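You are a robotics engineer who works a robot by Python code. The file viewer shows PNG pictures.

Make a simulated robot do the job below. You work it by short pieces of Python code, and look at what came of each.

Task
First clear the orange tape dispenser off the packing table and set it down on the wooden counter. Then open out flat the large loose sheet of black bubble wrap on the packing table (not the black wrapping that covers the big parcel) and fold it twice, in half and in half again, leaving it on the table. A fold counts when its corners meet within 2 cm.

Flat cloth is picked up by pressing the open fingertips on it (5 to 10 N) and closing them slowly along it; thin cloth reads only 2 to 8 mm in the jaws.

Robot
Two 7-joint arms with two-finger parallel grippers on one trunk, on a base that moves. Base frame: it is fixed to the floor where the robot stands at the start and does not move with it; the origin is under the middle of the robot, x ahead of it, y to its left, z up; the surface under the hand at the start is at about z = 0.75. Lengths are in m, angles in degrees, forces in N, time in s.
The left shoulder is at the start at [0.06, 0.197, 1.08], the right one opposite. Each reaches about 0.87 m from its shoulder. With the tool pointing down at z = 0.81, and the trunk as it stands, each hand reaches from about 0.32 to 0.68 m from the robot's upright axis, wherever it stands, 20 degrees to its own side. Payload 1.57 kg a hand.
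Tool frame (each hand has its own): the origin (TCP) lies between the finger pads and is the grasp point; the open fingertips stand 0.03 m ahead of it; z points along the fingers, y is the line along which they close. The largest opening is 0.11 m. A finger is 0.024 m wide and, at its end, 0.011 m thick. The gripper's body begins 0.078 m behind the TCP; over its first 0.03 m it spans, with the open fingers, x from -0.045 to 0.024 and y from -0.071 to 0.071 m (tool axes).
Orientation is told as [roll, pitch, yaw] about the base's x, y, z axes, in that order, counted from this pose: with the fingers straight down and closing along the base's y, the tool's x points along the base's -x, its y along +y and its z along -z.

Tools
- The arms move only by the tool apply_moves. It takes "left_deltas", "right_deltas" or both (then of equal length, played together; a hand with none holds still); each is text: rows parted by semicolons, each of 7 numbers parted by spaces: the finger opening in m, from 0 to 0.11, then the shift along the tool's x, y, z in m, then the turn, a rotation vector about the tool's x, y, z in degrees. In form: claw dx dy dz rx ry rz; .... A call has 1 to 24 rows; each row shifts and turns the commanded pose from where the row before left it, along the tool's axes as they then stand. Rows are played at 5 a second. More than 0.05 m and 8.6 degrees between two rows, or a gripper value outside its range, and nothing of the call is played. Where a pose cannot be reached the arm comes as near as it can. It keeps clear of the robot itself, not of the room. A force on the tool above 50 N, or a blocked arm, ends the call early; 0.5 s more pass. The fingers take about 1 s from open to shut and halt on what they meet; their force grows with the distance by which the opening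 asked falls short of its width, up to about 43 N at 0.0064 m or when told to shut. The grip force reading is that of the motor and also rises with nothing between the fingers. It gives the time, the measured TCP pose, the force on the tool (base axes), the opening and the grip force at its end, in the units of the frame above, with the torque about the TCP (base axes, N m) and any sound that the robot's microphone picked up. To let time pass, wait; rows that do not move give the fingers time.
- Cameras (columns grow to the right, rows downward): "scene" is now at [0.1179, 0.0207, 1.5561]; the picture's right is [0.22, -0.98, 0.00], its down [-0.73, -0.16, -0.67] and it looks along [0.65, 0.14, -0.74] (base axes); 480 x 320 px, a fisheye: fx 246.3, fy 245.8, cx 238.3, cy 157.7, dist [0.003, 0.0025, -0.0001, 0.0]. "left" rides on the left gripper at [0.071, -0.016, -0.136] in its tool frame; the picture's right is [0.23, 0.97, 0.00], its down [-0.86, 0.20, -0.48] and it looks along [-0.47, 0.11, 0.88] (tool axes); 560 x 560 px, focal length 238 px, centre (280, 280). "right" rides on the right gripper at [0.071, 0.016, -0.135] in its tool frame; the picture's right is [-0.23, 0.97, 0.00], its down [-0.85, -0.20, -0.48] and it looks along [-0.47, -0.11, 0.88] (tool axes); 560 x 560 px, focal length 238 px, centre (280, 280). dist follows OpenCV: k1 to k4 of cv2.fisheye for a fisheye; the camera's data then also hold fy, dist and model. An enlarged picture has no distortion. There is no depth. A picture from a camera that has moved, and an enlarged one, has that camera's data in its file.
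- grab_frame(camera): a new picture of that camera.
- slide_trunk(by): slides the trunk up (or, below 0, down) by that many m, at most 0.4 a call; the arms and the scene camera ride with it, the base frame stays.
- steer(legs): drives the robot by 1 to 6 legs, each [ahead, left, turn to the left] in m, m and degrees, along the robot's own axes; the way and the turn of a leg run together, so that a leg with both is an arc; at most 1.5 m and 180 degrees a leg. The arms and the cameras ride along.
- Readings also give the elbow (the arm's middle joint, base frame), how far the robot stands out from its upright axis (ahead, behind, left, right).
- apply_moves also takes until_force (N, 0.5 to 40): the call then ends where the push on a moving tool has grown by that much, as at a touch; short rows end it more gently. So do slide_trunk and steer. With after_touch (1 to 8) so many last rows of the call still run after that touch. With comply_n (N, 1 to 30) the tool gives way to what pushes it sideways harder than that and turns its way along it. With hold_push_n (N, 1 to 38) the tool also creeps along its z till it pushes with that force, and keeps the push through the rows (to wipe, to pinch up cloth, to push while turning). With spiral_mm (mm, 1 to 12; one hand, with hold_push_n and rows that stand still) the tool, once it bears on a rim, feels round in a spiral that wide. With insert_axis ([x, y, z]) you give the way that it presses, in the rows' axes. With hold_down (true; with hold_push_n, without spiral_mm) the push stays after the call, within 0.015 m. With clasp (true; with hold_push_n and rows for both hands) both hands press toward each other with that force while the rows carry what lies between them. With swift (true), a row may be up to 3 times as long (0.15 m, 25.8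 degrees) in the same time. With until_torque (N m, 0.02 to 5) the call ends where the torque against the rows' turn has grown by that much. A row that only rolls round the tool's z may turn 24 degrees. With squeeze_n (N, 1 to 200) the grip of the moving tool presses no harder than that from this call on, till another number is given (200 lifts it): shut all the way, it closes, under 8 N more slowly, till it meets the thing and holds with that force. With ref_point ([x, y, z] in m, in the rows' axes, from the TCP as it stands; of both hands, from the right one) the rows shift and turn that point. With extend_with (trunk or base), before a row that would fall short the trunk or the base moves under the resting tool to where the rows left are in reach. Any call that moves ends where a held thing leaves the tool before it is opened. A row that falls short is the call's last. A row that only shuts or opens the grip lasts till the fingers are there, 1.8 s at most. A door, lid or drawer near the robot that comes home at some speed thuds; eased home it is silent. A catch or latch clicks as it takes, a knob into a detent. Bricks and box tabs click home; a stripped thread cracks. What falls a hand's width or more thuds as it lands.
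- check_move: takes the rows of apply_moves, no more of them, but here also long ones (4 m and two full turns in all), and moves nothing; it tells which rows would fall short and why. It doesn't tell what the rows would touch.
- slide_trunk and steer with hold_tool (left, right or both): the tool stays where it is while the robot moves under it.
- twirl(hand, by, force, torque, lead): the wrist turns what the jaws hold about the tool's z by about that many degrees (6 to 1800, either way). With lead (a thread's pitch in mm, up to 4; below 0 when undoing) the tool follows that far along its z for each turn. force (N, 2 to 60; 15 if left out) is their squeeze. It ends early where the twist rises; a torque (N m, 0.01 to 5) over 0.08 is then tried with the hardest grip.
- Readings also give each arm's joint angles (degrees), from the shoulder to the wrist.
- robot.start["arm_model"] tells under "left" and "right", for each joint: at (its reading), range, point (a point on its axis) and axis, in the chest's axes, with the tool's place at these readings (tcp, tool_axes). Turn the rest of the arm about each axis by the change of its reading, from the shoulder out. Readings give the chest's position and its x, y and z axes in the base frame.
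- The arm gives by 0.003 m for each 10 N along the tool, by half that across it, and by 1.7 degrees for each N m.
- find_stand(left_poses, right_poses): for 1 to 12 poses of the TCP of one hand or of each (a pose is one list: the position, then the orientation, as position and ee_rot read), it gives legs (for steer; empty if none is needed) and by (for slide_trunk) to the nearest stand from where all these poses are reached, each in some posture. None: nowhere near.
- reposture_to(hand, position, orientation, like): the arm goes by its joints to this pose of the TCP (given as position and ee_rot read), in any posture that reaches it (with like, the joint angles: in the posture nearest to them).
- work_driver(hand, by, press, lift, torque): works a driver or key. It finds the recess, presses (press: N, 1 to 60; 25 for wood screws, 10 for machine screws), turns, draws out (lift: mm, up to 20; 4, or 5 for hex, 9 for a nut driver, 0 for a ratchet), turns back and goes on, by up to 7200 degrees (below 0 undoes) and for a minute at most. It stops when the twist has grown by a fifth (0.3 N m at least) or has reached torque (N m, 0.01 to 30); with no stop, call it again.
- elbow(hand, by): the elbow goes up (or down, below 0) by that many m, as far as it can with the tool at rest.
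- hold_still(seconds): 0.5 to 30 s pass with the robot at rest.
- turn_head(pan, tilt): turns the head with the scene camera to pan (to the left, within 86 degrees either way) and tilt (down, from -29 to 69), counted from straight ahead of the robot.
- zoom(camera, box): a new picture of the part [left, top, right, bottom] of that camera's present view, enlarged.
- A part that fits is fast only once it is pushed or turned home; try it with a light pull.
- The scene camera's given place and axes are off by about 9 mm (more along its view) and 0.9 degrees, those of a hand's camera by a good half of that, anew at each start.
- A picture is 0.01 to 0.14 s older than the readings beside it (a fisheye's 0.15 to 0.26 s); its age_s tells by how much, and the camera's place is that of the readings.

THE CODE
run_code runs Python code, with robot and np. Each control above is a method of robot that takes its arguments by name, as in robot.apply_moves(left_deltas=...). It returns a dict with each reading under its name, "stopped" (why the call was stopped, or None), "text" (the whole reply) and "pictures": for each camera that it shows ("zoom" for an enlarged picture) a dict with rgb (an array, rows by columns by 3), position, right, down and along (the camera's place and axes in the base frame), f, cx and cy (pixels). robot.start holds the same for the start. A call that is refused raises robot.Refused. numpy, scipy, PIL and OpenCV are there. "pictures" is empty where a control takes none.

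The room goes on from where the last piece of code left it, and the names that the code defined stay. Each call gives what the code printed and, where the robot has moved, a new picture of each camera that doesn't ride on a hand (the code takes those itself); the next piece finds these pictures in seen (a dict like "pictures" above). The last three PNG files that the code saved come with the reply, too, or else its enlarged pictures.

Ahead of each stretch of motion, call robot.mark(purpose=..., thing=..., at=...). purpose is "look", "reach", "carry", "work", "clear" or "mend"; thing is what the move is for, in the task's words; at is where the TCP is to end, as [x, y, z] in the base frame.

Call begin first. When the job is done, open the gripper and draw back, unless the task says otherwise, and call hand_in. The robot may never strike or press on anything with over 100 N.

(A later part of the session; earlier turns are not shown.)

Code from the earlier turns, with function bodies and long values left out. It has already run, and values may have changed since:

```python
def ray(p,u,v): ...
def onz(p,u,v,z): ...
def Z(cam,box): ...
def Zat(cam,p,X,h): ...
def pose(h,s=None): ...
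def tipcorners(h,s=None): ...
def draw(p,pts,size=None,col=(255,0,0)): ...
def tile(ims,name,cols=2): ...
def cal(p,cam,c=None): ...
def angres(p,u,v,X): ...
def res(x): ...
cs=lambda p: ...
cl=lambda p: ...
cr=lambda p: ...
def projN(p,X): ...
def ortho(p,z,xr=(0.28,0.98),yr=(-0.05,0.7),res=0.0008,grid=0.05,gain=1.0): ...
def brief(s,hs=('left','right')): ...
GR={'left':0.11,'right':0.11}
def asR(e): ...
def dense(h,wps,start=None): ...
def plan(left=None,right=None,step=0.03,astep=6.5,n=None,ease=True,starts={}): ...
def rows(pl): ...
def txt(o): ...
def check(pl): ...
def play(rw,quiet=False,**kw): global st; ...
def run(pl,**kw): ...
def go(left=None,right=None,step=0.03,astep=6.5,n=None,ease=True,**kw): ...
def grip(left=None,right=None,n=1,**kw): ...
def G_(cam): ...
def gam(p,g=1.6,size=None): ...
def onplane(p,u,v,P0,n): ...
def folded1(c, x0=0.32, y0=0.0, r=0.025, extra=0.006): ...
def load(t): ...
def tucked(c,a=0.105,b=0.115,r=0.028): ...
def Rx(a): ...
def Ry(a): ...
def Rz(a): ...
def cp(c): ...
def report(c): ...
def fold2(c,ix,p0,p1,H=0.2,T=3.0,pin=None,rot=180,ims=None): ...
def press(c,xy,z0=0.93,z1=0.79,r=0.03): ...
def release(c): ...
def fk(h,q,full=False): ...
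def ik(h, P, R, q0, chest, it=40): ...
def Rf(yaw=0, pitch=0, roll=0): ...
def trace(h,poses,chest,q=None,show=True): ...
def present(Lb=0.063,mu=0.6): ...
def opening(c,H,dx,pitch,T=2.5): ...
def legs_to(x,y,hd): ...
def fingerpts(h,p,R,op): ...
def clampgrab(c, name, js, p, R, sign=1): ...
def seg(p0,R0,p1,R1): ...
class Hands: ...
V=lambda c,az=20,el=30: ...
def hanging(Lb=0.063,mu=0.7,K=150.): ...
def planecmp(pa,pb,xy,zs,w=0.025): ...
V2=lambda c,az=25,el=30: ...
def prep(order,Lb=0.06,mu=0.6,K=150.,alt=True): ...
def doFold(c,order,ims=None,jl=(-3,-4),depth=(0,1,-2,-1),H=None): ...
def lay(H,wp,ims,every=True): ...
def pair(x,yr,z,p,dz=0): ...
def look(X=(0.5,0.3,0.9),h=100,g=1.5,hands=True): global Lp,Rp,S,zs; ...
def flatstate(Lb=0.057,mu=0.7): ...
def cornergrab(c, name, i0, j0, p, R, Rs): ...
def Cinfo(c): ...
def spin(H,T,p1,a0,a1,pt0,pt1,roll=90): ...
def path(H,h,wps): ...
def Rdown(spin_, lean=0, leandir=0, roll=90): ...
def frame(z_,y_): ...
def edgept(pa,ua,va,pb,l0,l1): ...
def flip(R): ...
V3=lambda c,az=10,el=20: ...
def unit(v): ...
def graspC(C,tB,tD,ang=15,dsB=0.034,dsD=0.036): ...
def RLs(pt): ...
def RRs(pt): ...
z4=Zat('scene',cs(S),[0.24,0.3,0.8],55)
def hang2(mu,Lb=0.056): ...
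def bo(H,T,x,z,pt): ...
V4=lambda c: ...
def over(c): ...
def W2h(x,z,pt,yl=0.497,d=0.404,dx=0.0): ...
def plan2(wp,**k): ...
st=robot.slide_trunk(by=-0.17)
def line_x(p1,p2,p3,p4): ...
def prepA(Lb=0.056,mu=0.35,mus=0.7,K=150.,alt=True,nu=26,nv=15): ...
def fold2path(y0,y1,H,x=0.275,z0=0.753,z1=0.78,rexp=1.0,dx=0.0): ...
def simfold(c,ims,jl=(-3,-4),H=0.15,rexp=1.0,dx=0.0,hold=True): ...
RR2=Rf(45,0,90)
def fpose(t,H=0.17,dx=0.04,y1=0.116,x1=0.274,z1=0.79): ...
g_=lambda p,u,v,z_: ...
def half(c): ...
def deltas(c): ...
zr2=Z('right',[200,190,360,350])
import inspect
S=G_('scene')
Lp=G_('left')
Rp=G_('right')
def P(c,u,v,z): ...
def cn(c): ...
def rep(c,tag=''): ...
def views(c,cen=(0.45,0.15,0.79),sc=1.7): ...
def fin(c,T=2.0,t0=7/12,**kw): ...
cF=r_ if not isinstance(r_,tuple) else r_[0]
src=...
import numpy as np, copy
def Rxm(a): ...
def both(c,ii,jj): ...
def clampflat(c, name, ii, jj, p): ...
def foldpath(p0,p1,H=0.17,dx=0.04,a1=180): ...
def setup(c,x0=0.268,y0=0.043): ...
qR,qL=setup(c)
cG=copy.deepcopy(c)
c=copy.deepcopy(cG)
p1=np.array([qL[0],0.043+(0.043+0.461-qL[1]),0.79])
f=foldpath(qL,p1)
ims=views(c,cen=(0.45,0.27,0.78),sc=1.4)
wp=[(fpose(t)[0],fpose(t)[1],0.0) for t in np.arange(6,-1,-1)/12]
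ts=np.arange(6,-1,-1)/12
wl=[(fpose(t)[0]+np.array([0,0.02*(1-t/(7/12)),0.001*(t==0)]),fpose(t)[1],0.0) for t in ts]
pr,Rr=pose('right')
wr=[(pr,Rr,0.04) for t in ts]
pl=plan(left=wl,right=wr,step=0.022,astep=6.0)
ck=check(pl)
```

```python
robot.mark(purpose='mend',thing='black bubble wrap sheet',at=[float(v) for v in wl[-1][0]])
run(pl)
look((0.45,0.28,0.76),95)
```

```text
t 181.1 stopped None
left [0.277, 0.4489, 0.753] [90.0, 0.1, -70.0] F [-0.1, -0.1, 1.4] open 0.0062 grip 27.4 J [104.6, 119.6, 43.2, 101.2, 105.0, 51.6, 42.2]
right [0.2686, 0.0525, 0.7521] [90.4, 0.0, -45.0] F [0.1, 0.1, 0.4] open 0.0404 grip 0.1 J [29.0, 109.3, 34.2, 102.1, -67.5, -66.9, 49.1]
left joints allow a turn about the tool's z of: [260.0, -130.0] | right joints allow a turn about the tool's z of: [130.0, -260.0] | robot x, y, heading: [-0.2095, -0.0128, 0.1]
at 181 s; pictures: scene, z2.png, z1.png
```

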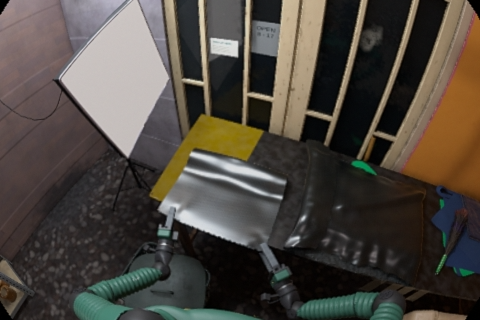

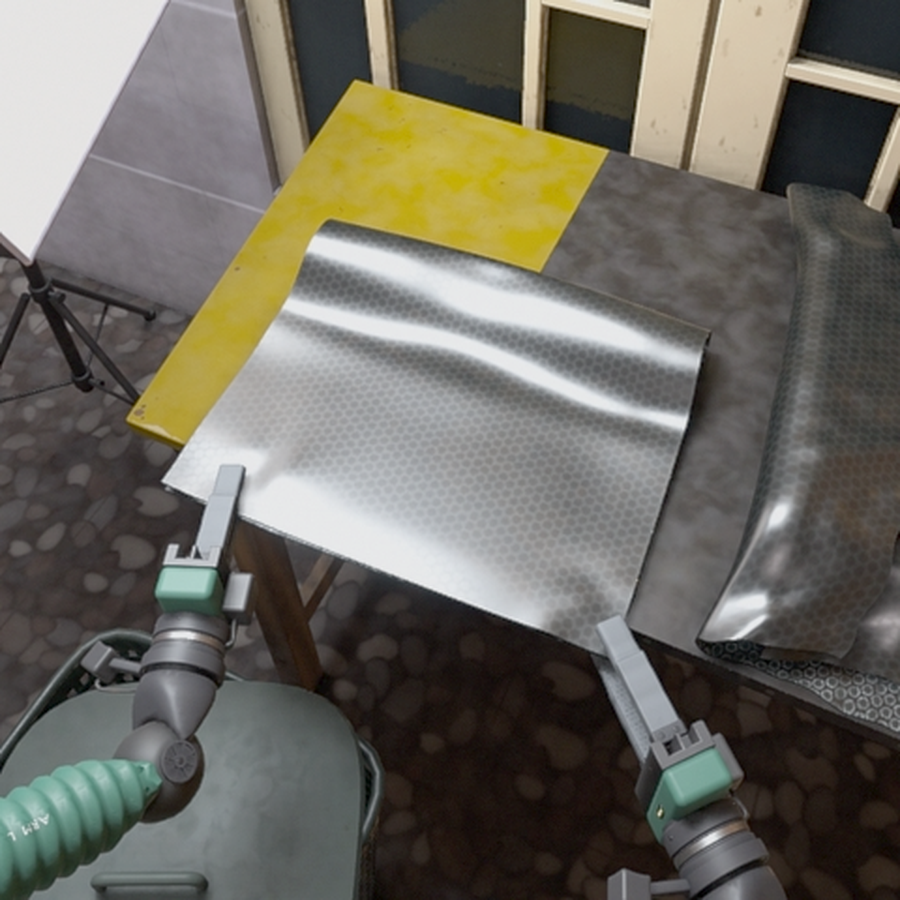

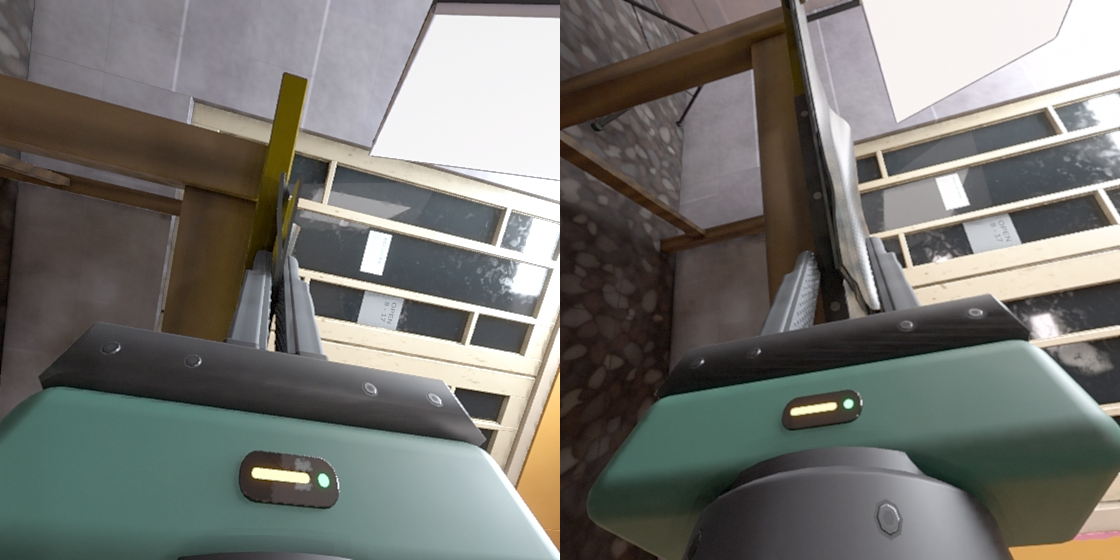

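```python
zT=Zat('scene',cs(S),[0.58,0.29,0.78],62)
zA=Zat('scene',cs(S),[0.29,0.09,0.755],32)
zr=Z('right',[200,60,400,340])
tile([gam(zT,1.3,800),gam(zA,1.5,800),gam(zr,1.3,800),gam(z4,1.3,800)],'z1.png',cols=2)
```

```text
at 181 s; pictures: z1.png
```

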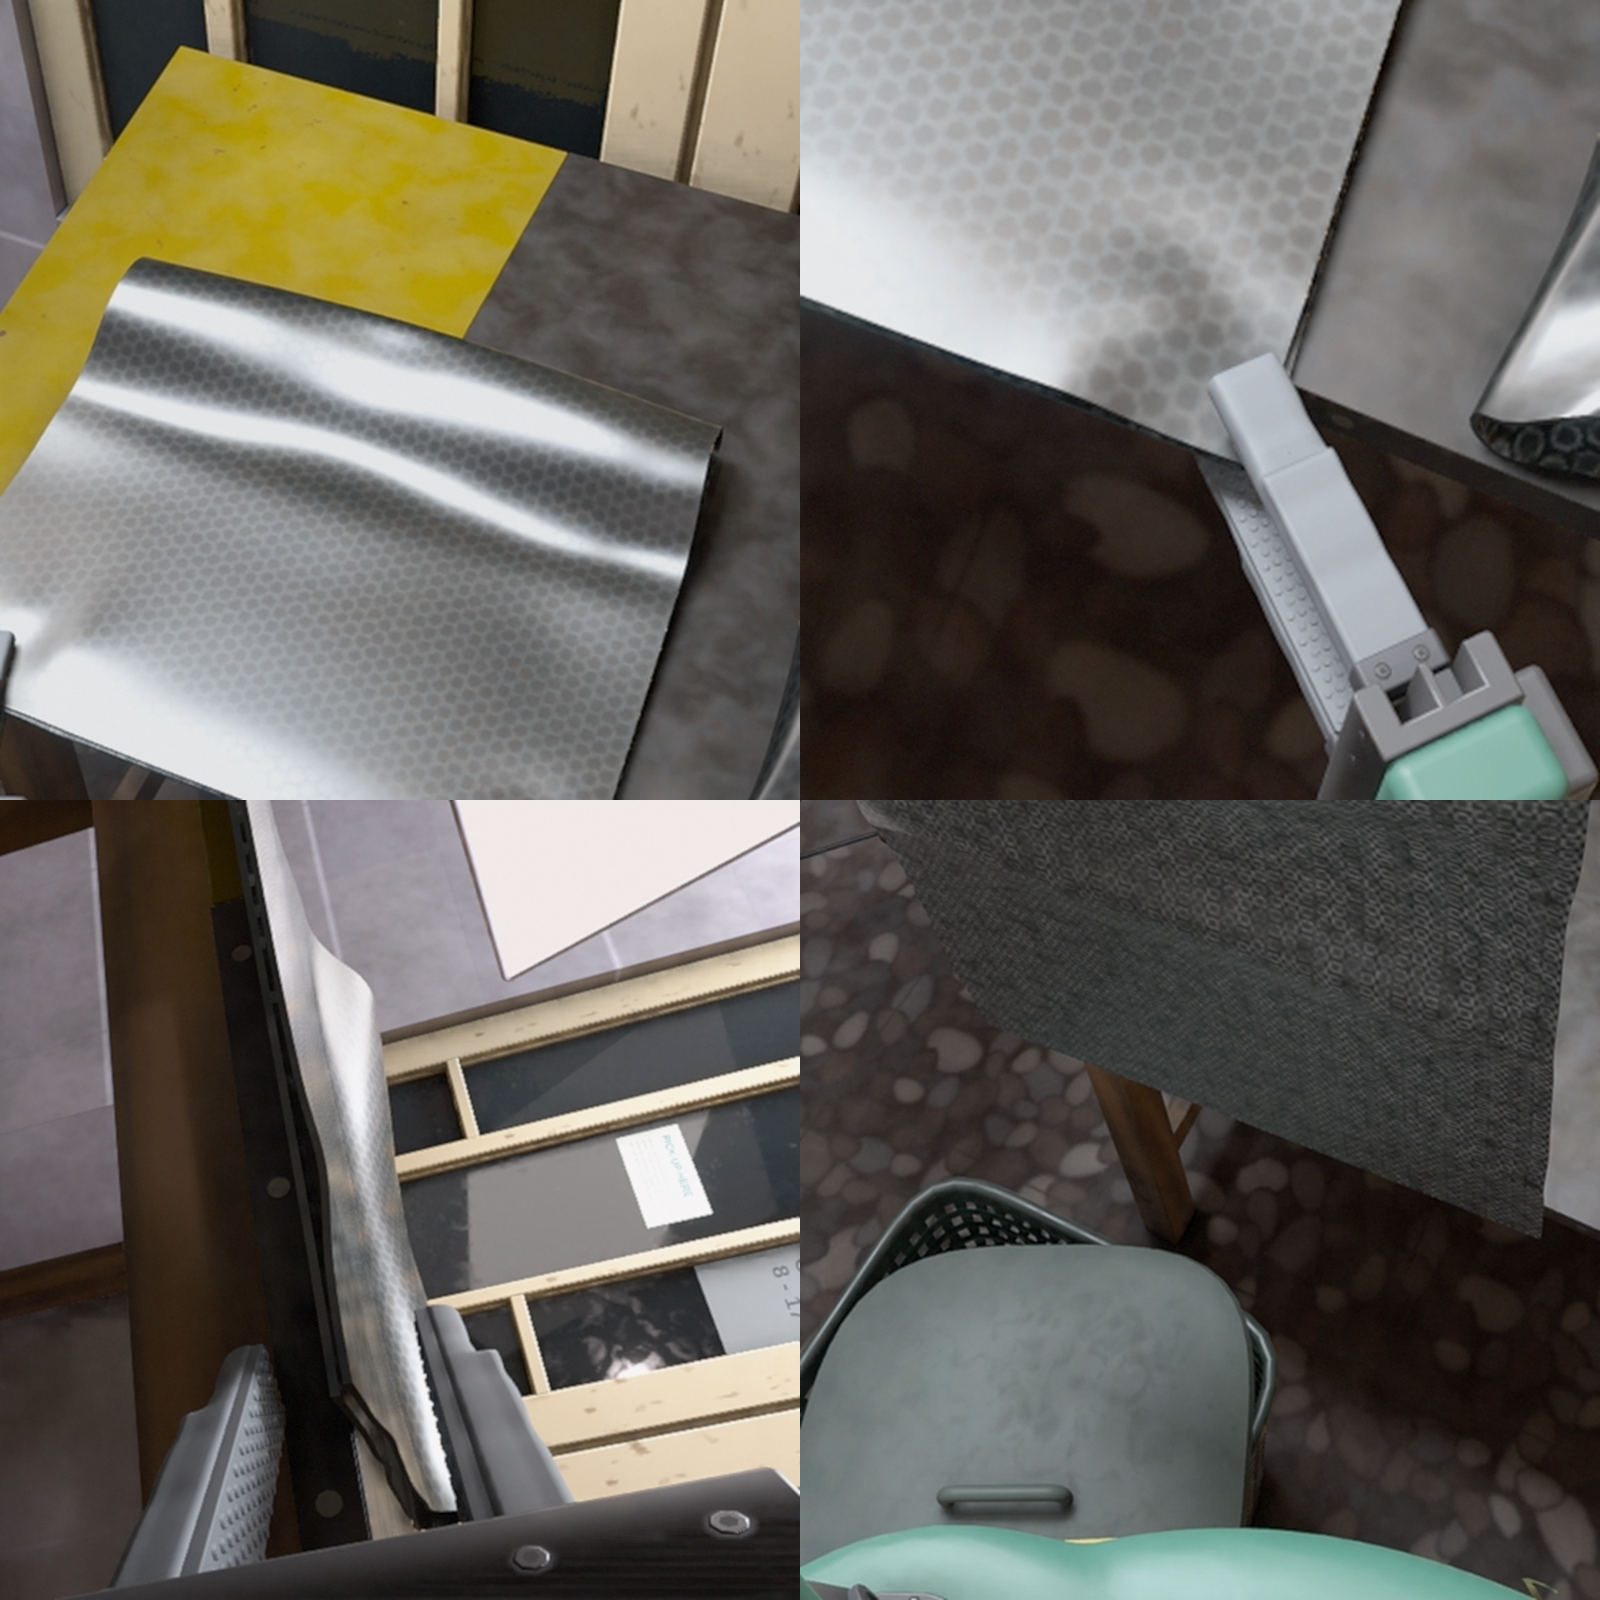

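```python
zr=Z('right',[250,225,350,325])
zA=Zat('scene',cs(S),[0.285,0.07,0.76],20)
zl=Z('left',[240,160,340,290])
tile([gam(zr,1.8,800),gam(zA,1.6,800),gam(zl,1.6,800),gam(zr2,1.8,800)],'z1.png',cols=2)
```

```text
at 181 s; pictures: z1.png
```

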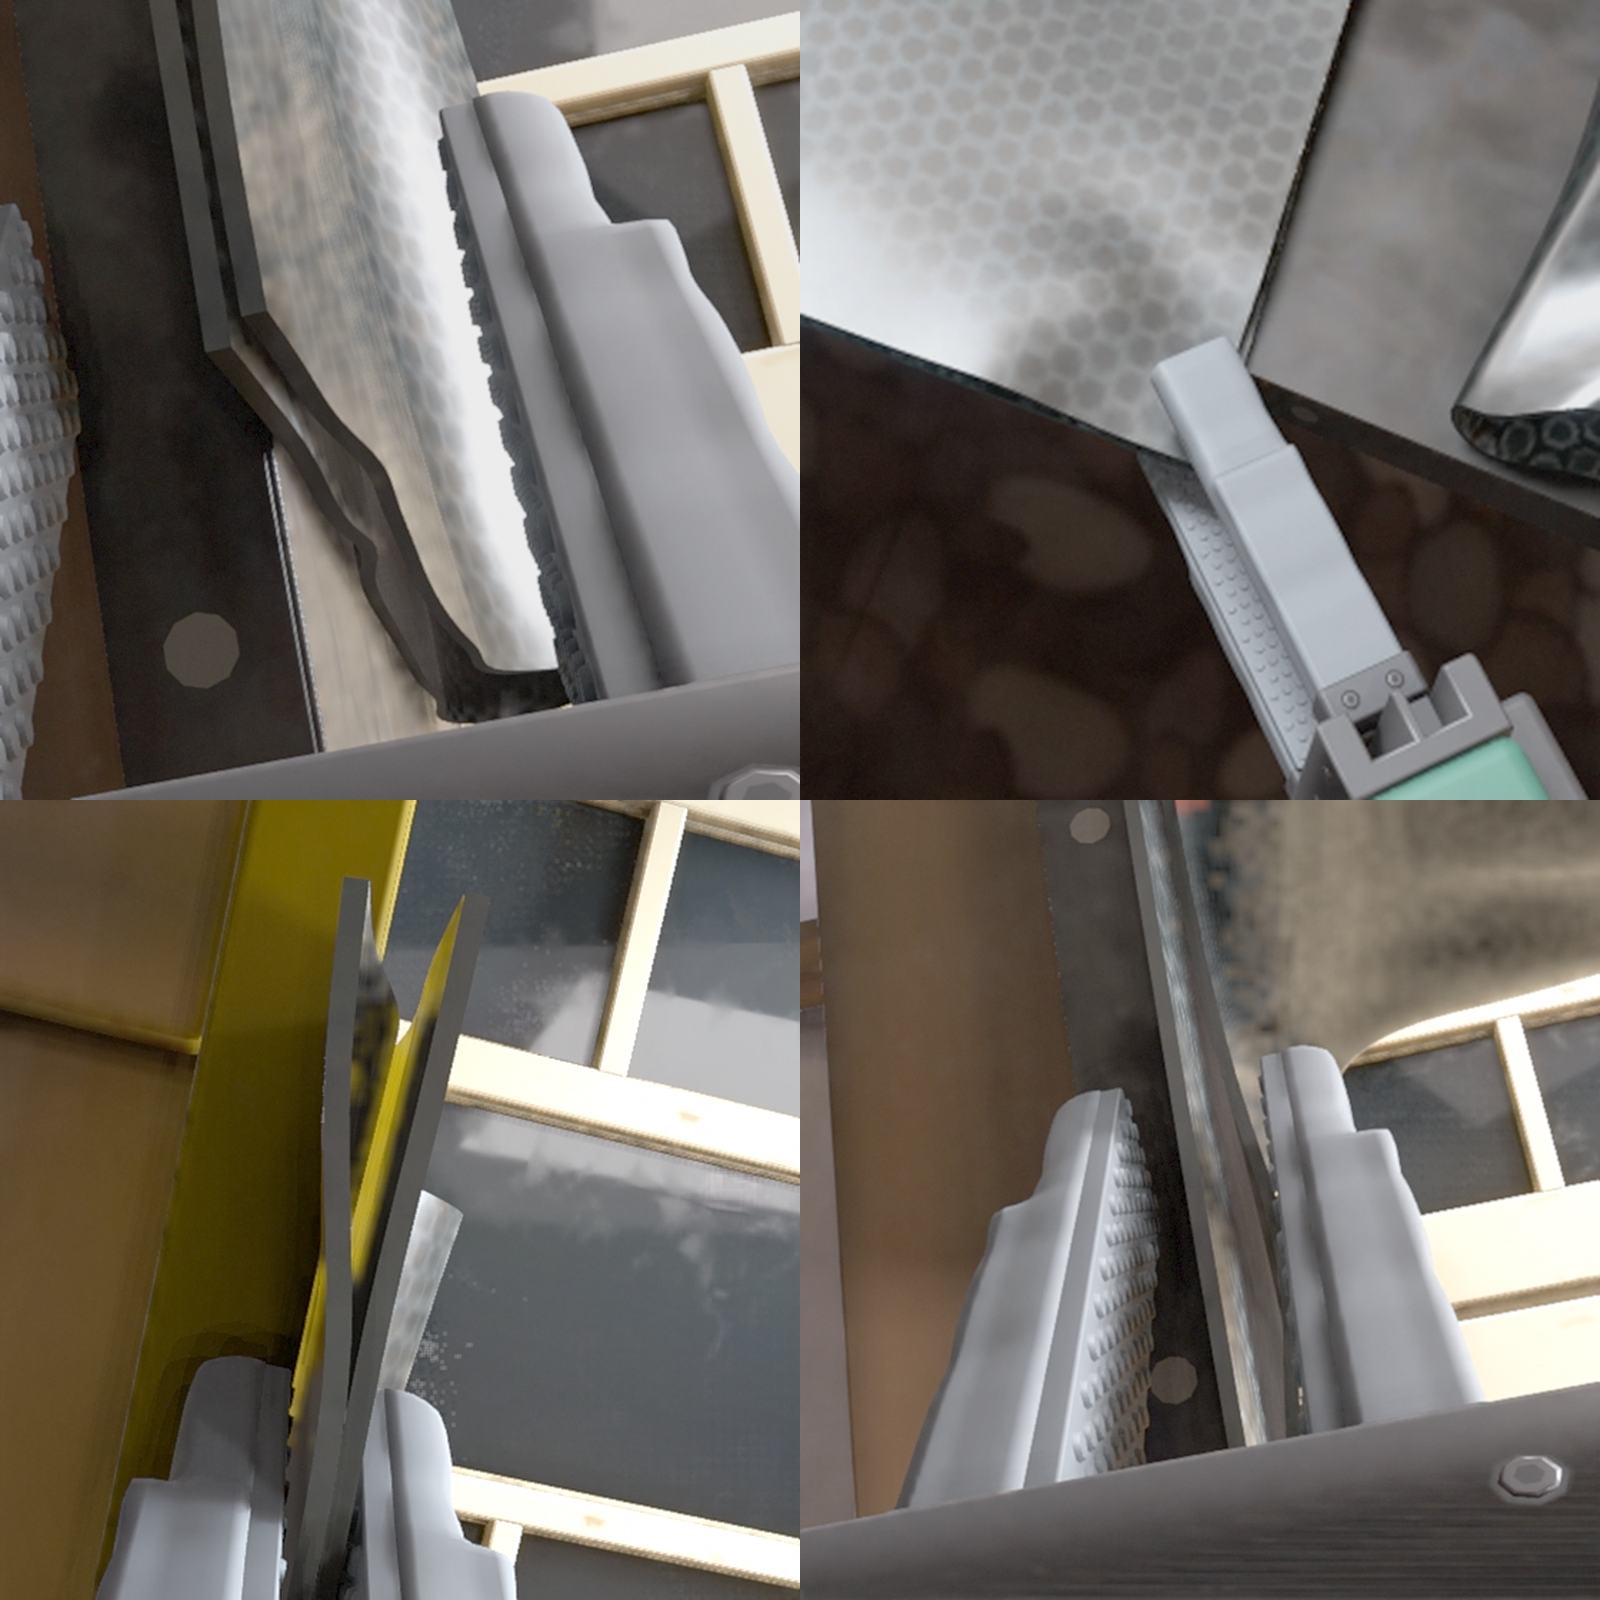

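```python
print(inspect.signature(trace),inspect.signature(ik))
print(st['text'][-1500:])
print(np.round(Rf(0,40,0),2), np.round(Rf(0,-40,0),2))
```

```text
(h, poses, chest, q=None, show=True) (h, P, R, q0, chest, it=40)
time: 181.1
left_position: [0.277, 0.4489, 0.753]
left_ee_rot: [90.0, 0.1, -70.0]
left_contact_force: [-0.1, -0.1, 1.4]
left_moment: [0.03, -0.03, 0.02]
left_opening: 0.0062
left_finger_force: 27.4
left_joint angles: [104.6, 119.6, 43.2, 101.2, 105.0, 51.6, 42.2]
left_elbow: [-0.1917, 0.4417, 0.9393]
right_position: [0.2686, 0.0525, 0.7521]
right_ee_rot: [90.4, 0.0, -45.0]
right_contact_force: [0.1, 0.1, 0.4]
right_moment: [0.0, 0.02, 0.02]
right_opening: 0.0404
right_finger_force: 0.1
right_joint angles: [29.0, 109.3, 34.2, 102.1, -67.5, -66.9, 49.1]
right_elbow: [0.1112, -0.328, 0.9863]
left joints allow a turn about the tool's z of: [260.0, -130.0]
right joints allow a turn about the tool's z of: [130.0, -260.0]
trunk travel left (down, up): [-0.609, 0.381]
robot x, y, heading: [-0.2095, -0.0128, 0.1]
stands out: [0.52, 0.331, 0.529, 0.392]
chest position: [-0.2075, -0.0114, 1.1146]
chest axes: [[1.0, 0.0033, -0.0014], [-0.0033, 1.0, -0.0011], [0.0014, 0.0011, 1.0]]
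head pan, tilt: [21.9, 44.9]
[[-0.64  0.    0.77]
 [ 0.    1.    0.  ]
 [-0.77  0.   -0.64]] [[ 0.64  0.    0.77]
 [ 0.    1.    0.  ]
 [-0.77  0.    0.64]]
at 181 s; pictures: none, as the robot has not moved
```

```python
qL0=np.array(st['left_joint angles']);qR0=np.array(st['right_joint angles'])
def presspose(x,y,z,pitch=45,yaw=0,roll=180):
    R=Rf(yaw,pitch,roll);return np.array([x,y,z])-0.03*R[:,2],R
print(np.round(Rf(0,45,180),2))
for xb in (-0.21,-0.14,-0.10):
    ch=(xb,-0.0114,1.1146,0)
    print('--- base',xb)
    ps=[pose('left'),(pose('left')[0]+[-0.05,-0.02,0.02],Rf(15,10,110)),(np.array([0.28,0.43,0.85]),Rf(10,25,140)),(np.array([0.45,0.43,0.87]),Rf(0,40,170))]+[presspose(0.63,y,0.77) for y in (0.45,0.34,0.23,0.13)]
    trace('left',ps,ch)
    print('fold')
    trace('left',[(fpose(t)[0]+[0,0.02,0],fpose(t)[1]) for t in np.arange(0,13,2)/12],ch)
    print('right')
    trace('right',[(np.array([0.2676,0.075,0.752]),RR2)],ch)
```

```text
[[ 0.71  0.    0.71]
 [ 0.   -1.    0.  ]
 [ 0.71  0.   -0.71]]
--- base -0.21
l [0.277 0.449 0.753] err 0.000 0.0 [ 96. 114.  39. 100. 111.  60.  46.] elbow [-0.16  0.46  0.97]
l [0.227 0.429 0.773] err 0.000 0.0 [ 93.  95.  29. 118. 121.  64.  28.] elbow [-0.15  0.49  1.06]
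l [0.28 0.43 0.85] err 0.000 0.0 [ 69.  60.  25. 127. 146.  54.  17.] elbow [-0.04  0.45  1.24]
l [0.45 0.43 0.87] err 0.000 0.0 [ 45.  58.  20.  89. 116.  14.  37.] elbow [0.06 0.37 1.25]
l [0.609 0.45  0.791] err 0.036 3.1 [ 21.  91. -14.  26.  62.  26. 118.] elbow [0.14 0.3  1.07]
l [0.609 0.34  0.791] err 0.003 0.3 [ 11.  99. -31.  13.  60.  29. 143.] elbow [0.14 0.26 1.04]
l [0.609 0.23  0.791] err 0.000 0.0 [ -5.  88. -29.  37.  70.  19. 135.] elbow [0.16 0.17 1.09]
l [0.609 0.13  0.791] err 0.000 0.0 [-19.  92. -45.  37.  73.  20. 154.] elbow [0.15 0.11 1.08]
fold
l [0.277 0.452 0.752] err 0.000 0.0 [ 96. 114.  39. 100. 110.  60.  47.] elbow [-0.16  0.46  0.97]
l [0.297 0.431 0.843] err 0.000 0.0 [ 93. 107.  42. 108. 111.  68.  17.] elbow [-0.14  0.47  1.  ]
l [0.311 0.373 0.912] err 0.000 0.0 [ 90. 104.  45. 116. 107.  69. -15.] elbow [-0.13  0.48  1.02]
l [0.316 0.294 0.941] err 0.000 0.0 [ 86. 104.  46. 121. 103.  67. -47.] elbow [-0.11  0.48  1.02]
l [0.309 0.215 0.925] err 0.000 0.0 [ 80. 105.  44. 123. 101.  65. -79.] elbow [-0.08  0.47  1.01]
l [0.294 0.157 0.869] err 0.000 0.0 [  74.  106.   38.  122.  103.   63. -111.] elbow [-0.05  0.46  1.  ]
l [0.274 0.136 0.79 ] err 0.000 0.0 [  66.  107.   31.  117.  108.   66. -139.] elbow [-0.02  0.44  1.  ]
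right
r [0.268 0.075 0.752] err 0.000 0.0 [ 27. 112.  38. 100. -66. -64.  47.] elbow [ 0.11 -0.32  0.97]
--- base -0.14
l [0.277 0.449 0.753] err 0.000 0.0 [102. 108.  29. 107. 106.  67.  50.] elbow [-0.13  0.47  0.99]
l [0.227 0.429 0.773] err 0.000 0.0 [ 97.  90.  18. 123. 113.  71.  33.] elbow [-0.11  0.49  1.08]
l [0.28 0.43 0.85] err 0.000 0.0 [ 75.  58.  18. 135. 136.  61.  18.] elbow [0.   0.45 1.25]
l [0.45 0.43 0.87] err 0.000 0.0 [ 45.  50.  11. 105. 125.  26.  30.] elbow [0.11 0.36 1.29]
l [0.609 0.45  0.791] err 0.000 0.0 [ 25.  83.  -5.  43.  66.  24. 101.] elbow [0.2  0.32 1.12]
l [0.609 0.34  0.791] err 0.000 0.0 [28. 76. 21. 64. 73.  1. 77.] elbow [0.2  0.32 1.16]
l [0.609 0.23  0.791] err 0.000 0.0 [ 31.  82.  46.  72.  55. -23.  80.] elbow [0.2  0.32 1.14]
l [0.609 0.13  0.791] err 0.000 0.0 [ 23.  85.  53.  72.  52. -34.  84.] elbow [0.22 0.28 1.12]
fold
l [0.277 0.452 0.752] err 0.000 0.0 [102. 108.  29. 106. 106.  67.  50.] elbow [-0.13  0.47  0.99]
l [0.297 0.431 0.843] err 0.000 0.0 [ 98. 101.  32. 116. 106.  75.  20.] elbow [-0.11  0.48  1.03]
l [0.311 0.373 0.912] err 0.000 0.0 [ 96.  98.  35. 124. 101.  76. -13.] elbow [-0.1   0.49  1.04]
l [0.316 0.294 0.941] err 0.000 0.0 [ 93.  99.  36. 130.  97.  74. -47.] elbow [-0.07  0.49  1.04]
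l [0.309 0.215 0.925] err 0.000 0.0 [ 87. 101.  33. 132.  94.  70. -81.] elbow [-0.05  0.48  1.03]
l [0.294 0.157 0.869] err 0.000 0.0 [  81.  105.   28.  130.   95.   68. -114.] elbow [-0.02  0.47  1.01]
l [0.274 0.136 0.79 ] err 0.000 0.0 [  75.  108.   22.  124.   99.   68. -144.] elbow [0.   0.46 0.99]
right
r [0.268 0.075 0.752] err 0.000 0.0 [ 31. 117.  34. 108. -68. -69.  37.] elbow [ 0.16 -0.33  0.95]
--- base -0.1
l [0.277 0.449 0.753] err 0.000 0.0 [105. 105.  23. 110. 102.  71.  52.] elbow [-0.1   0.47  1.  ]
l [0.227 0.429 0.773] err 0.000 0.0 [ 99.  89.  12. 124. 108.  75.  35.] elbow [-0.08  0.49  1.09]
l [0.28 0.43 0.85] err 0.000 0.0 [ 78.  57.  13. 139. 129.  65.  19.] elbow [0.02 0.46 1.25]
l [0.45 0.43 0.87] err 0.000 0.0 [ 46.  47.   9. 113. 126.  31.  26.] elbow [0.14 0.36 1.3 ]
l [0.609 0.45  0.791] err 0.000 0.0 [34. 75.  9. 62. 73. 15. 78.] elbow [0.22 0.35 1.16]
l [0.609 0.34  0.791] err 0.000 0.0 [ 49.  82.  51.  78.  55. -18.  67.] elbow [0.18 0.4  1.14]
l [0.609 0.23  0.791] err 0.000 0.0 [ 43.  87.  59.  85.  43. -34.  78.] elbow [0.21 0.37 1.12]
l [0.609 0.13  0.791] err 0.000 0.0 [ 32.  89.  62.  85.  41. -44.  85.] elbow [0.24 0.32 1.1 ]
fold
l [0.277 0.452 0.752] err 0.000 0.0 [105. 105.  23. 109. 102.  71.  53.] elbow [-0.1   0.47  1.  ]
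l [0.297 0.431 0.843] err 0.000 0.0 [101.  98.  26. 119. 102.  79.  22.] elbow [-0.08  0.49  1.04]
l [0.311 0.373 0.912] err 0.000 0.0 [ 99.  95.  29. 128.  97.  80. -12.] elbow [-0.07  0.49  1.06]
l [0.316 0.294 0.941] err 0.000 0.0 [ 96.  96.  29. 134.  92.  78. -47.] elbow [-0.05  0.49  1.05]
l [0.309 0.215 0.925] err 0.000 0.0 [ 90.  99.  26. 136.  89.  74. -82.] elbow [-0.03  0.49  1.03]
l [0.294 0.157 0.869] err 0.000 0.0 [  85.  105.   21.  133.   89.   70. -115.] elbow [-0.    0.47  1.01]
l [0.274 0.136 0.79 ] err 0.000 0.0 [  81.  109.   15.  127.   93.   68. -145.] elbow [0.01 0.46 0.98]
right
r [0.268 0.075 0.752] err 0.000 0.0 [ 33. 120.  30. 112. -70. -72.  32.] elbow [ 0.18 -0.33  0.94]
at 181 s; pictures: none, as the robot has not moved
```

```python
q=480/800
cA=cs(zA);cT=cs(zT)
def P(c,u,v,z): return np.round(onz(c,u*q,v*q,z),4)
n1,n2=P(cA,0,313,0.757),P(cA,385,461,0.757);s1,s2=P(cA,550,0,0.757),P(cA,447,340,0.757)
print(n1,n2,s1,s2)
print('table edge',P(cA,455,375,0.75),P(cA,790,510,0.75))
# corner from right camera ray x scene
o,d=ray(cr(zr),255*560/800,315*560/800) if len(ray(cr(zr),1,1))==2 else (None,None)
print(o,d)
if o is not None:
    for x in (0.262,0.266,0.27): print(np.round(o+d*(x-o[0])/d[0],4))
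for uv in [(722,430),(712,460),(685,575),(140,258),(112,290),(75,390)]:
    print(uv,[P(cT,*uv,z) for z in (0.76,0.78,0.80)])
```

```text
[0.2665 0.1851 0.757 ] [0.2674 0.0672 0.757 ] [0.4279 0.0634 0.757 ] [0.3081 0.0613 0.757 ]
table edge [0.3021 0.0563 0.75  ] [ 0.3003 -0.0429  0.75  ]
[0.1135 0.0025 0.7707] [ 0.9322  0.3519 -0.0844]
[0.262  0.0586 0.7572]
[0.266  0.0601 0.7569]
[0.27   0.0616 0.7565]
(722, 430) [array([0.6532, 0.07  , 0.76  ]), array([0.6354, 0.069 , 0.78  ]), array([0.6176, 0.068 , 0.8   ])]
(712, 460) [array([0.623, 0.07 , 0.76 ]), array([0.6059, 0.069 , 0.78  ]), array([0.5888, 0.068 , 0.8   ])]
(685, 575) [array([0.5195, 0.063 , 0.76  ]), array([0.5049, 0.0622, 0.78  ]), array([0.4902, 0.0614, 0.8   ])]
(140, 258) [array([0.6514, 0.5478, 0.76  ]), array([0.6336, 0.5354, 0.78  ]), array([0.6159, 0.523 , 0.8   ])]
(112, 290) [array([0.6106, 0.5502, 0.76  ]), array([0.5938, 0.5378, 0.78  ]), array([0.577 , 0.5253, 0.8   ])]
(75, 390) [array([0.5079, 0.5229, 0.76  ]), array([0.4935, 0.5111, 0.78  ]), array([0.4792, 0.4993, 0.8   ])]
at 181 s; pictures: none, as the robot has not moved
```

```python
robot.mark(purpose='reach',thing='black bubble wrap sheet',at=[0.2695,0.0745,0.7525])
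st=robot.steer(legs=[[0.09,0,0]],hold_tool='both');brief(st)
gR3=np.array([0.2695,0.0745,0.7525])
if st['stopped'] is None:
    go(right=[(gR3,RR2,0.022)],n=3)
    grip(right=0.0,n=1,squeeze_n=25)
look((0.45,0.28,0.76),100)
```

```text
t 183.5 stopped None
left [0.2765, 0.4498, 0.7532] [89.8, 0.0, -70.1] F [0.8, 1.2, 1.7] open 0.0062 grip 27.2 J [116.5, 112.5, 31.5, 109.4, 95.9, 55.8, 48.0]
right [0.2675, 0.0526, 0.7519] [90.2, -0.2, -45.0] F [-1.8, -0.3, 0.4] open 0.0404 grip 0.0 J [32.1, 114.1, 27.7, 112.8, -69.8, -74.9, 37.3]
robot x, y, heading: [-0.1217, -0.0105, 0.3]
t 185.5 stopped None
right [0.2698, 0.0766, 0.7509] [89.9, 0.0, -45.0] F [-0.3, -0.8, -0.4] open 0.0227 grip 0.1 J [24.0, 113.3, 29.3, 111.2, -64.0, -79.2, 37.9]
right joints allow a turn about the tool's z of: [20.0, -220.0] | robot x, y, heading: [-0.1219, -0.0105, 0.3]
t 186.5 stopped None
right [0.2697, 0.0768, 0.7527] [90.1, -0.1, -45.2] F [0.2, -1.3, 3.5] open 0.0057 grip 31.9 J [24.0, 113.2, 29.3, 111.4, -63.9, -79.2, 37.8]
right joints allow a turn about the tool's z of: [20.0, -220.0] | robot x, y, heading: [-0.1219, -0.0105, 0.3]
at 187 s; pictures: scene, z2.png, z1.png
```

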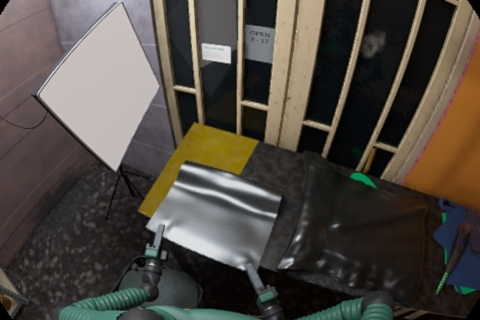

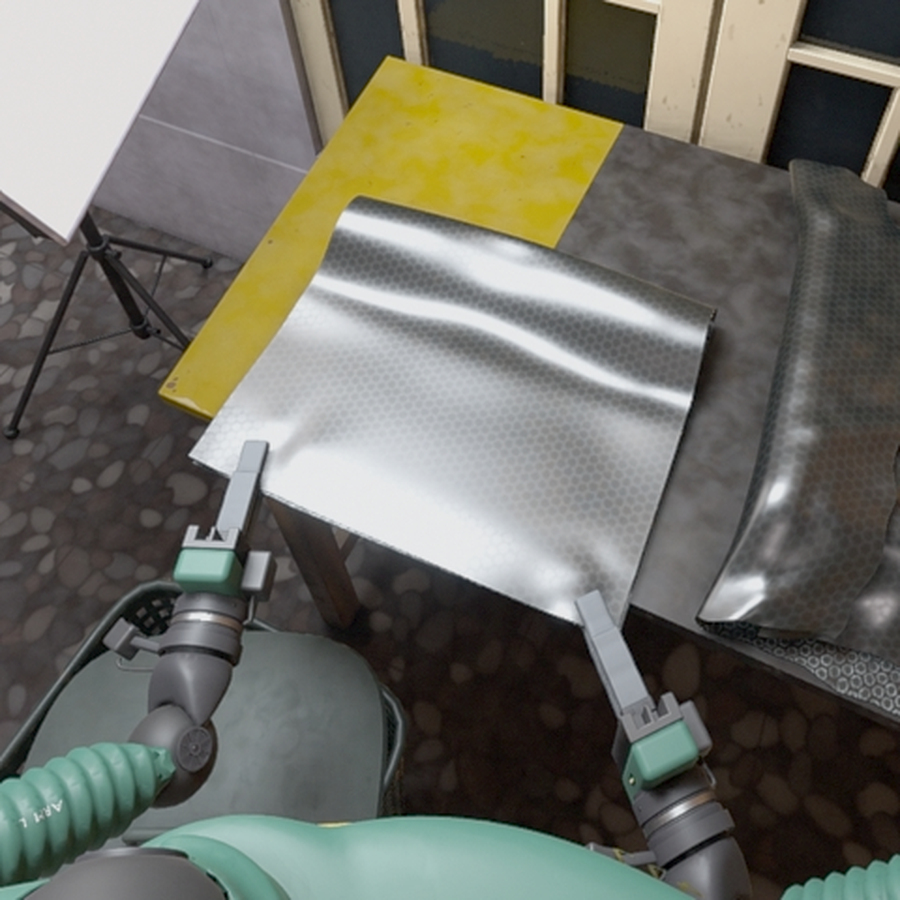

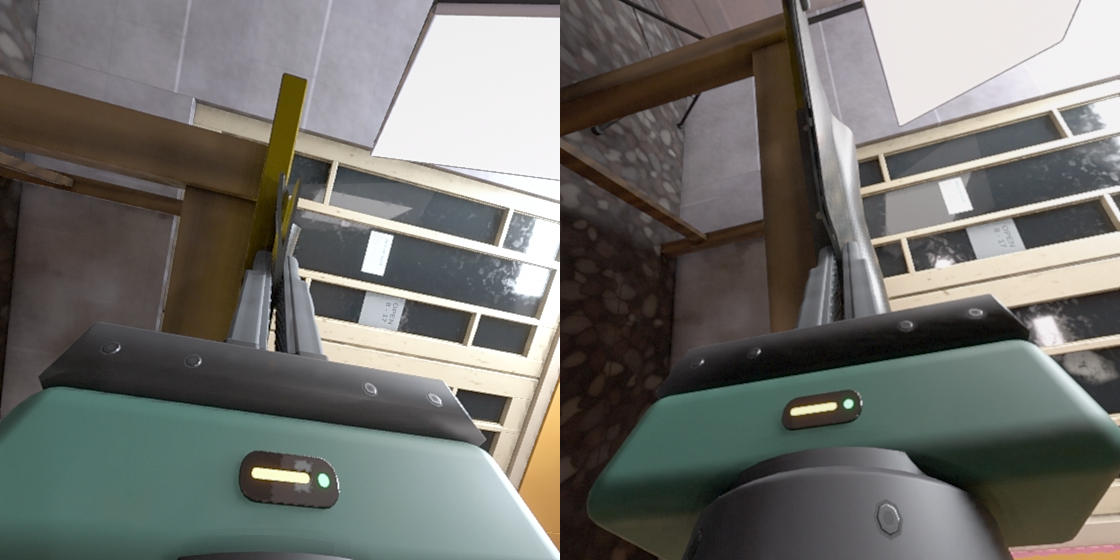

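```python
pl_,Rl_=pose('left')
PP=lambda x,y,z,pitch=48: presspose(x,y,z,pitch)
w4=PP(0.612,0.135,0.835)
wl=[(pl_-0.012*Rl_[:,2],Rl_,0.028),(pl_-0.058*Rl_[:,2]+[0,0,0.002],Rl_,0.03),(np.array([0.228,0.42,0.80]),Rf(16,8,102),0.035),(np.array([0.30,0.37,0.865]),Rf(8,25,135),0.05),(np.array([0.47,0.22,0.885]),Rf(0,42,170),0.066),(w4[0],w4[1],0.07)]
pl=plan(left=wl[1:],step=0.04,astep=8)
check(pl)
for y in (0.135,0.295,0.455):
    trace('left',[(w[0],w[1]) for w in wl]+[PP(0.632,y,0.765)],(-0.12,-0.0105,1.1146,0),show=(y>0.4))
```

```text
22 rows: every row is in reach
l [0.265 0.446 0.753] err 0.000 0.0 [105. 106.  24. 110. 103.  70.  51.] elbow [-0.12  0.47  1.  ]
l [0.222 0.43  0.756] err 0.000 0.0 [103. 102.  15. 114. 102.  80.  52.] elbow [-0.12  0.48  1.02]
l [0.228 0.42  0.8  ] err 0.000 0.0 [ 98.  87.  15. 128. 112.  77.  39.] elbow [-0.09  0.5   1.1 ]
l [0.3   0.37  0.865] err 0.011 1.0 [ 73.  59.  21. 142. 141.  65.  17.] elbow [0.03 0.45 1.25]
l [0.47  0.22  0.885] err 0.000 0.0 [-24.  46. -34. 123. 153.  37.  50.] elbow [0.17 0.1  1.31]
l [0.592 0.135 0.857] err 0.000 0.0 [-22.  59. -24.  87. 118.  10.  82.] elbow [0.2  0.09 1.25]
l [0.612 0.455 0.787] err 0.000 0.0 [ 19.  83. -23.  47.  83.  31.  99.] elbow [0.23 0.3  1.12]
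at 187 s; pictures: scene
```

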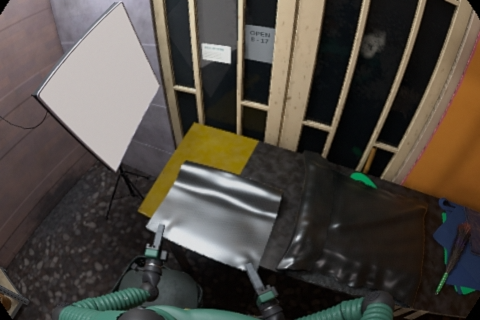

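```python
wl=[(pl_-0.058*Rl_[:,2]+[0,0,0.002],Rl_,0.03),(np.array([0.232,0.425,0.80]),Rf(17,4,102),0.035),(np.array([0.34,0.38,0.855]),Rf(10,19,132),0.05),(np.array([0.49,0.24,0.882]),Rf(2,38,166),0.066),(w4[0],w4[1],0.07)]
robot.mark(purpose='clear',thing='black bubble wrap sheet',at=[float(v) for v in wl[0][0]])
grip(left=0.028,n=1)
pl=plan(left=wl,step=0.04,astep=8)
ck=check(pl)
if 'every row is in reach' in ck['text']:
    robot.mark(purpose='reach',thing='black bubble wrap sheet',at=[float(v) for v in w4[0]])
    run(pl)
look((0.48,0.28,0.76),100)
```

```text
t 187.2 stopped None
left [0.2764, 0.4495, 0.7534] [89.8, 0.0, -70.1] F [-0.5, 0.5, 0.6] open 0.0281 grip 0.1 J [116.5, 112.5, 31.5, 109.6, 96.0, 55.8, 47.8]
left joints allow a turn about the tool's z of: [250.0, -120.0] | robot x, y, heading: [-0.1219, -0.0105, 0.3]
20 rows: every row is in reach
Traceback (most recent call last):
  File "code120", line 9, in <module>
    run(pl)
    ~~~^^^^
  File "code12", line 53, in run
    def run(pl,**kw): return play({h:rows(v) for h,v in pl.items()},**kw)
                             ~~~~^^^^^^^^^^^^^^^^^^^^^^^^^^^^^^^^^^^^^^^^
  File "code12", line 48, in play
    st=robot.apply_moves(**{h+'_deltas':txt(o[i:i+sz]) for h,o in rw.items()},**kw)
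Refused: row 9 steps farther than a row can; nothing moved
at 187 s; pictures: scene
```

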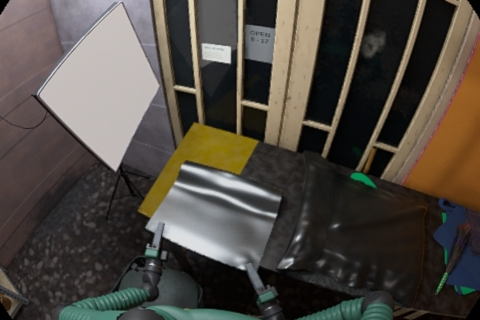

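```python
pl=plan(left=wl,step=0.035,astep=6.8)
ck=check(pl)
if 'every row is in reach' in ck['text']:
    run(pl)
look((0.48,0.28,0.76),100)
```

```text
24 rows: every row is in reach
t 193.5 stopped None
left [0.5949, 0.1351, 0.8566] [0.0, 42.0, -179.7] F [-0.4, 1.3, -0.2] open 0.0702 grip 0.1 J [-16.6, 56.1, -14.9, 87.5, 141.1, 5.9, 53.1]
left joints allow a turn about the tool's z of: [70.0, -140.0] | robot x, y, heading: [-0.1219, -0.0105, 0.3]
at 194 s; pictures: scene, z2.png, z1.png
```

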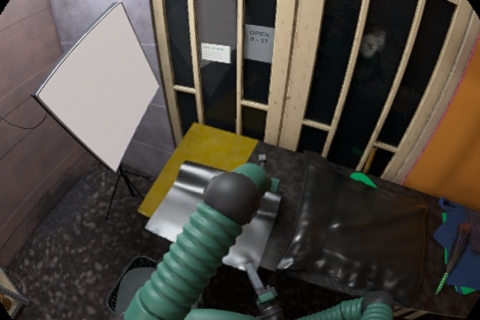

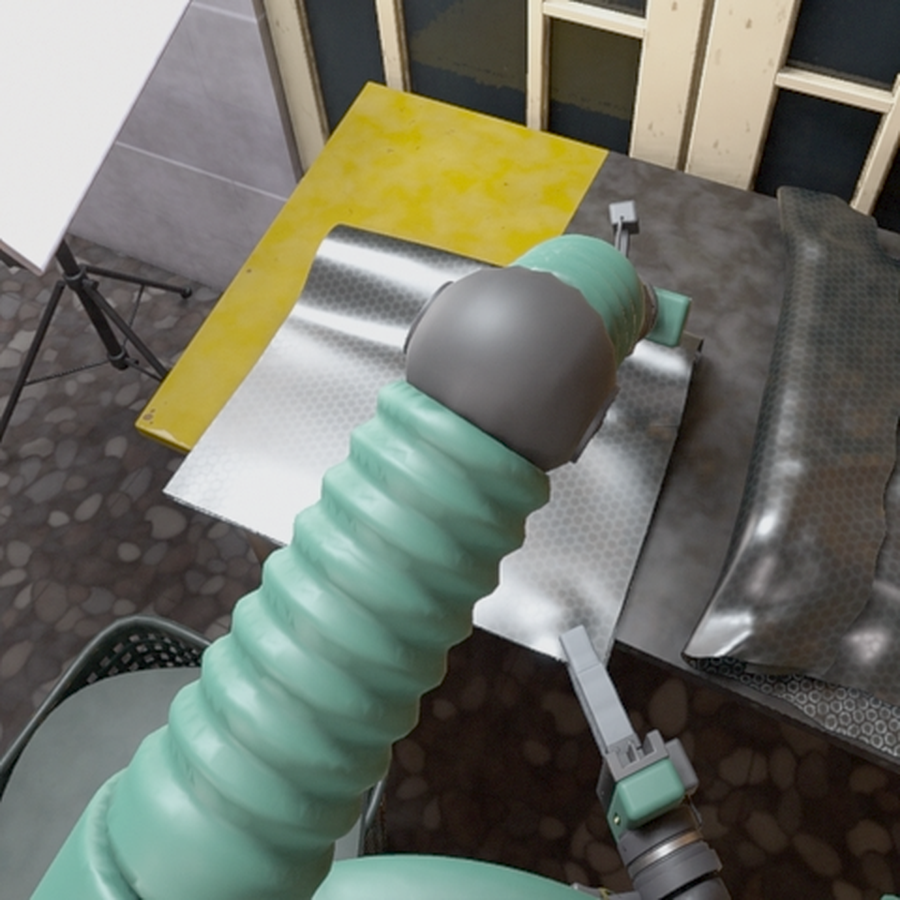

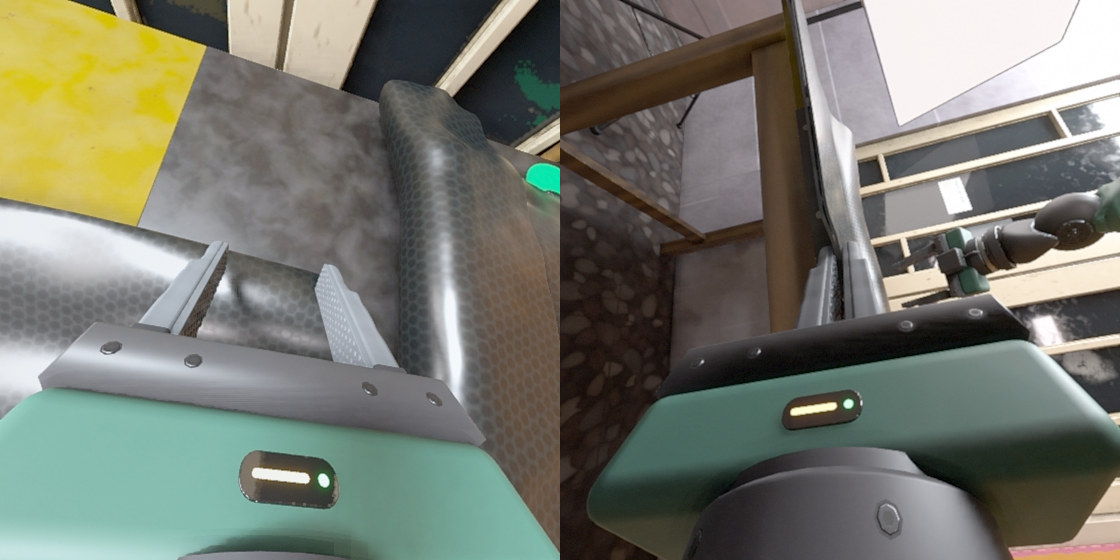

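```python
zl=Z('left',[130,190,400,380]);zr=Z('right',[270,220,400,320])
print(zl['rgb'].shape,zr['rgb'].shape)
tile([gam(zl,1.3),gam(zr,1.3)],'z1.png',cols=2)
cL=cl(Lp)
for uv in [(270,259),(310,269),(100,219),(10,201)]:
    print(uv,[np.round(onz(cL,*uv,z),4) for z in (0.77,0.78,0.79)])
cR_=cr(Rp)
for uv in [(850-560,133),(857-560,190),(868-560,250),(888-560,308)]:
    o,d=ray(cR_,*uv);print(uv,np.round(o+d*(0.60-o[0])/d[0],4))
```

```text
(560, 560, 3) (560, 560, 3)
(270, 259) [array([0.6415, 0.136 , 0.77  ]), array([0.638 , 0.1366, 0.78  ]), array([0.6346, 0.1372, 0.79  ])]
(310, 269) [array([0.64  , 0.0922, 0.77  ]), array([0.6366, 0.0947, 0.78  ]), array([0.6332, 0.0971, 0.79  ])]
(100, 219) [array([0.6449, 0.3052, 0.77  ]), array([0.6413, 0.2986, 0.78  ]), array([0.6377, 0.292 , 0.79  ])]
(10, 201) [array([0.6435, 0.3838, 0.77  ]), array([0.6399, 0.3739, 0.78  ]), array([0.6364, 0.364 , 0.79  ])]
(290, 133) [0.6    0.5524 0.8047]
(297, 190) [0.6    0.3813 0.7915]
(308, 250) [0.6    0.2262 0.7873]
(328, 308) [0.6    0.0944 0.8021]
at 194 s; pictures: z1.png
```

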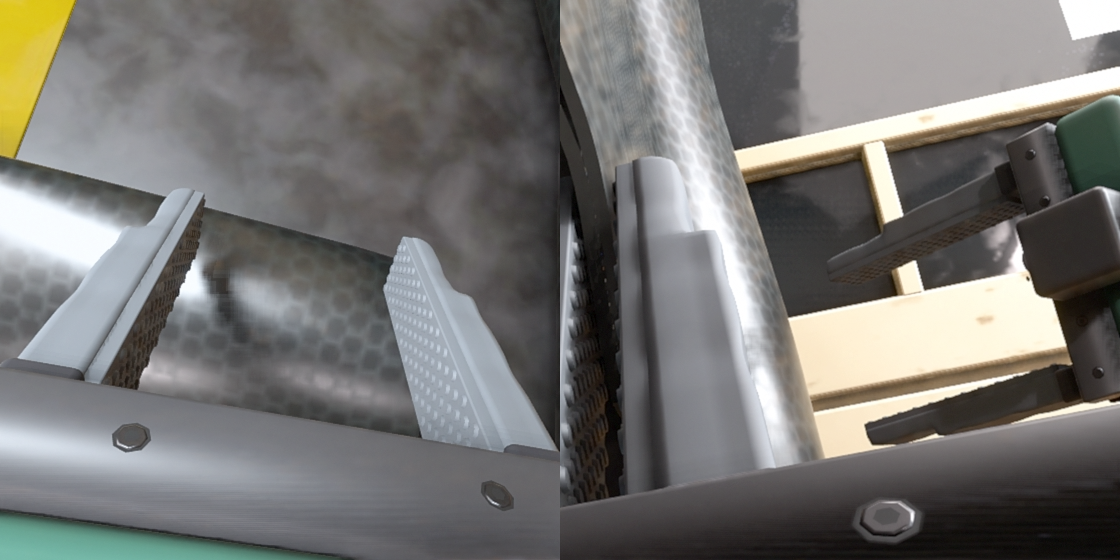

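```python
Rp48=Rf(0,48,180)
robot.mark(purpose='work',thing='black bubble wrap sheet',at=[0.623,0.135,0.786])
go(left=[(np.array([0.606,0.135,0.832]),Rp48,0.07),(np.array([0.623,0.135,0.785]),Rp48,0.07)],step=0.01,ease=False,until_force=5)
S=G_('scene');Lp=G_('left');Rp=G_('right')
zl=Z('left',[100,130,400,380]);zr=Z('right',[220,100,400,320])
tile([gam(Lp,1.3),gam(zl,1.3),gam(Rp,1.3),gam(zr,1.3)],'z1.png',cols=2)
```

```text
t 197.3 stopped stopped in row 8 (left hand): the force on the tool changed by as much as was asked; the commanded pose now lies on the row's line, as far along as the tool got
left [0.621, 0.1362, 0.7915] [-0.1, 42.0, 179.7] F [-0.5, 0.3, 2.2] open 0.0702 grip 0.1 J [-14.2, 69.1, -13.7, 74.2, 140.6, 5.7, 54.3]
left joints allow a turn about the tool's z of: [80.0, -140.0] | robot x, y, heading: [-0.122, -0.0105, 0.3] | stopped in row 8 (left hand): the force on the tool changed by as much as was asked; the commanded pose now lies on the row's line, as far along as the tool got
at 197 s; pictures: scene, z1.png
```

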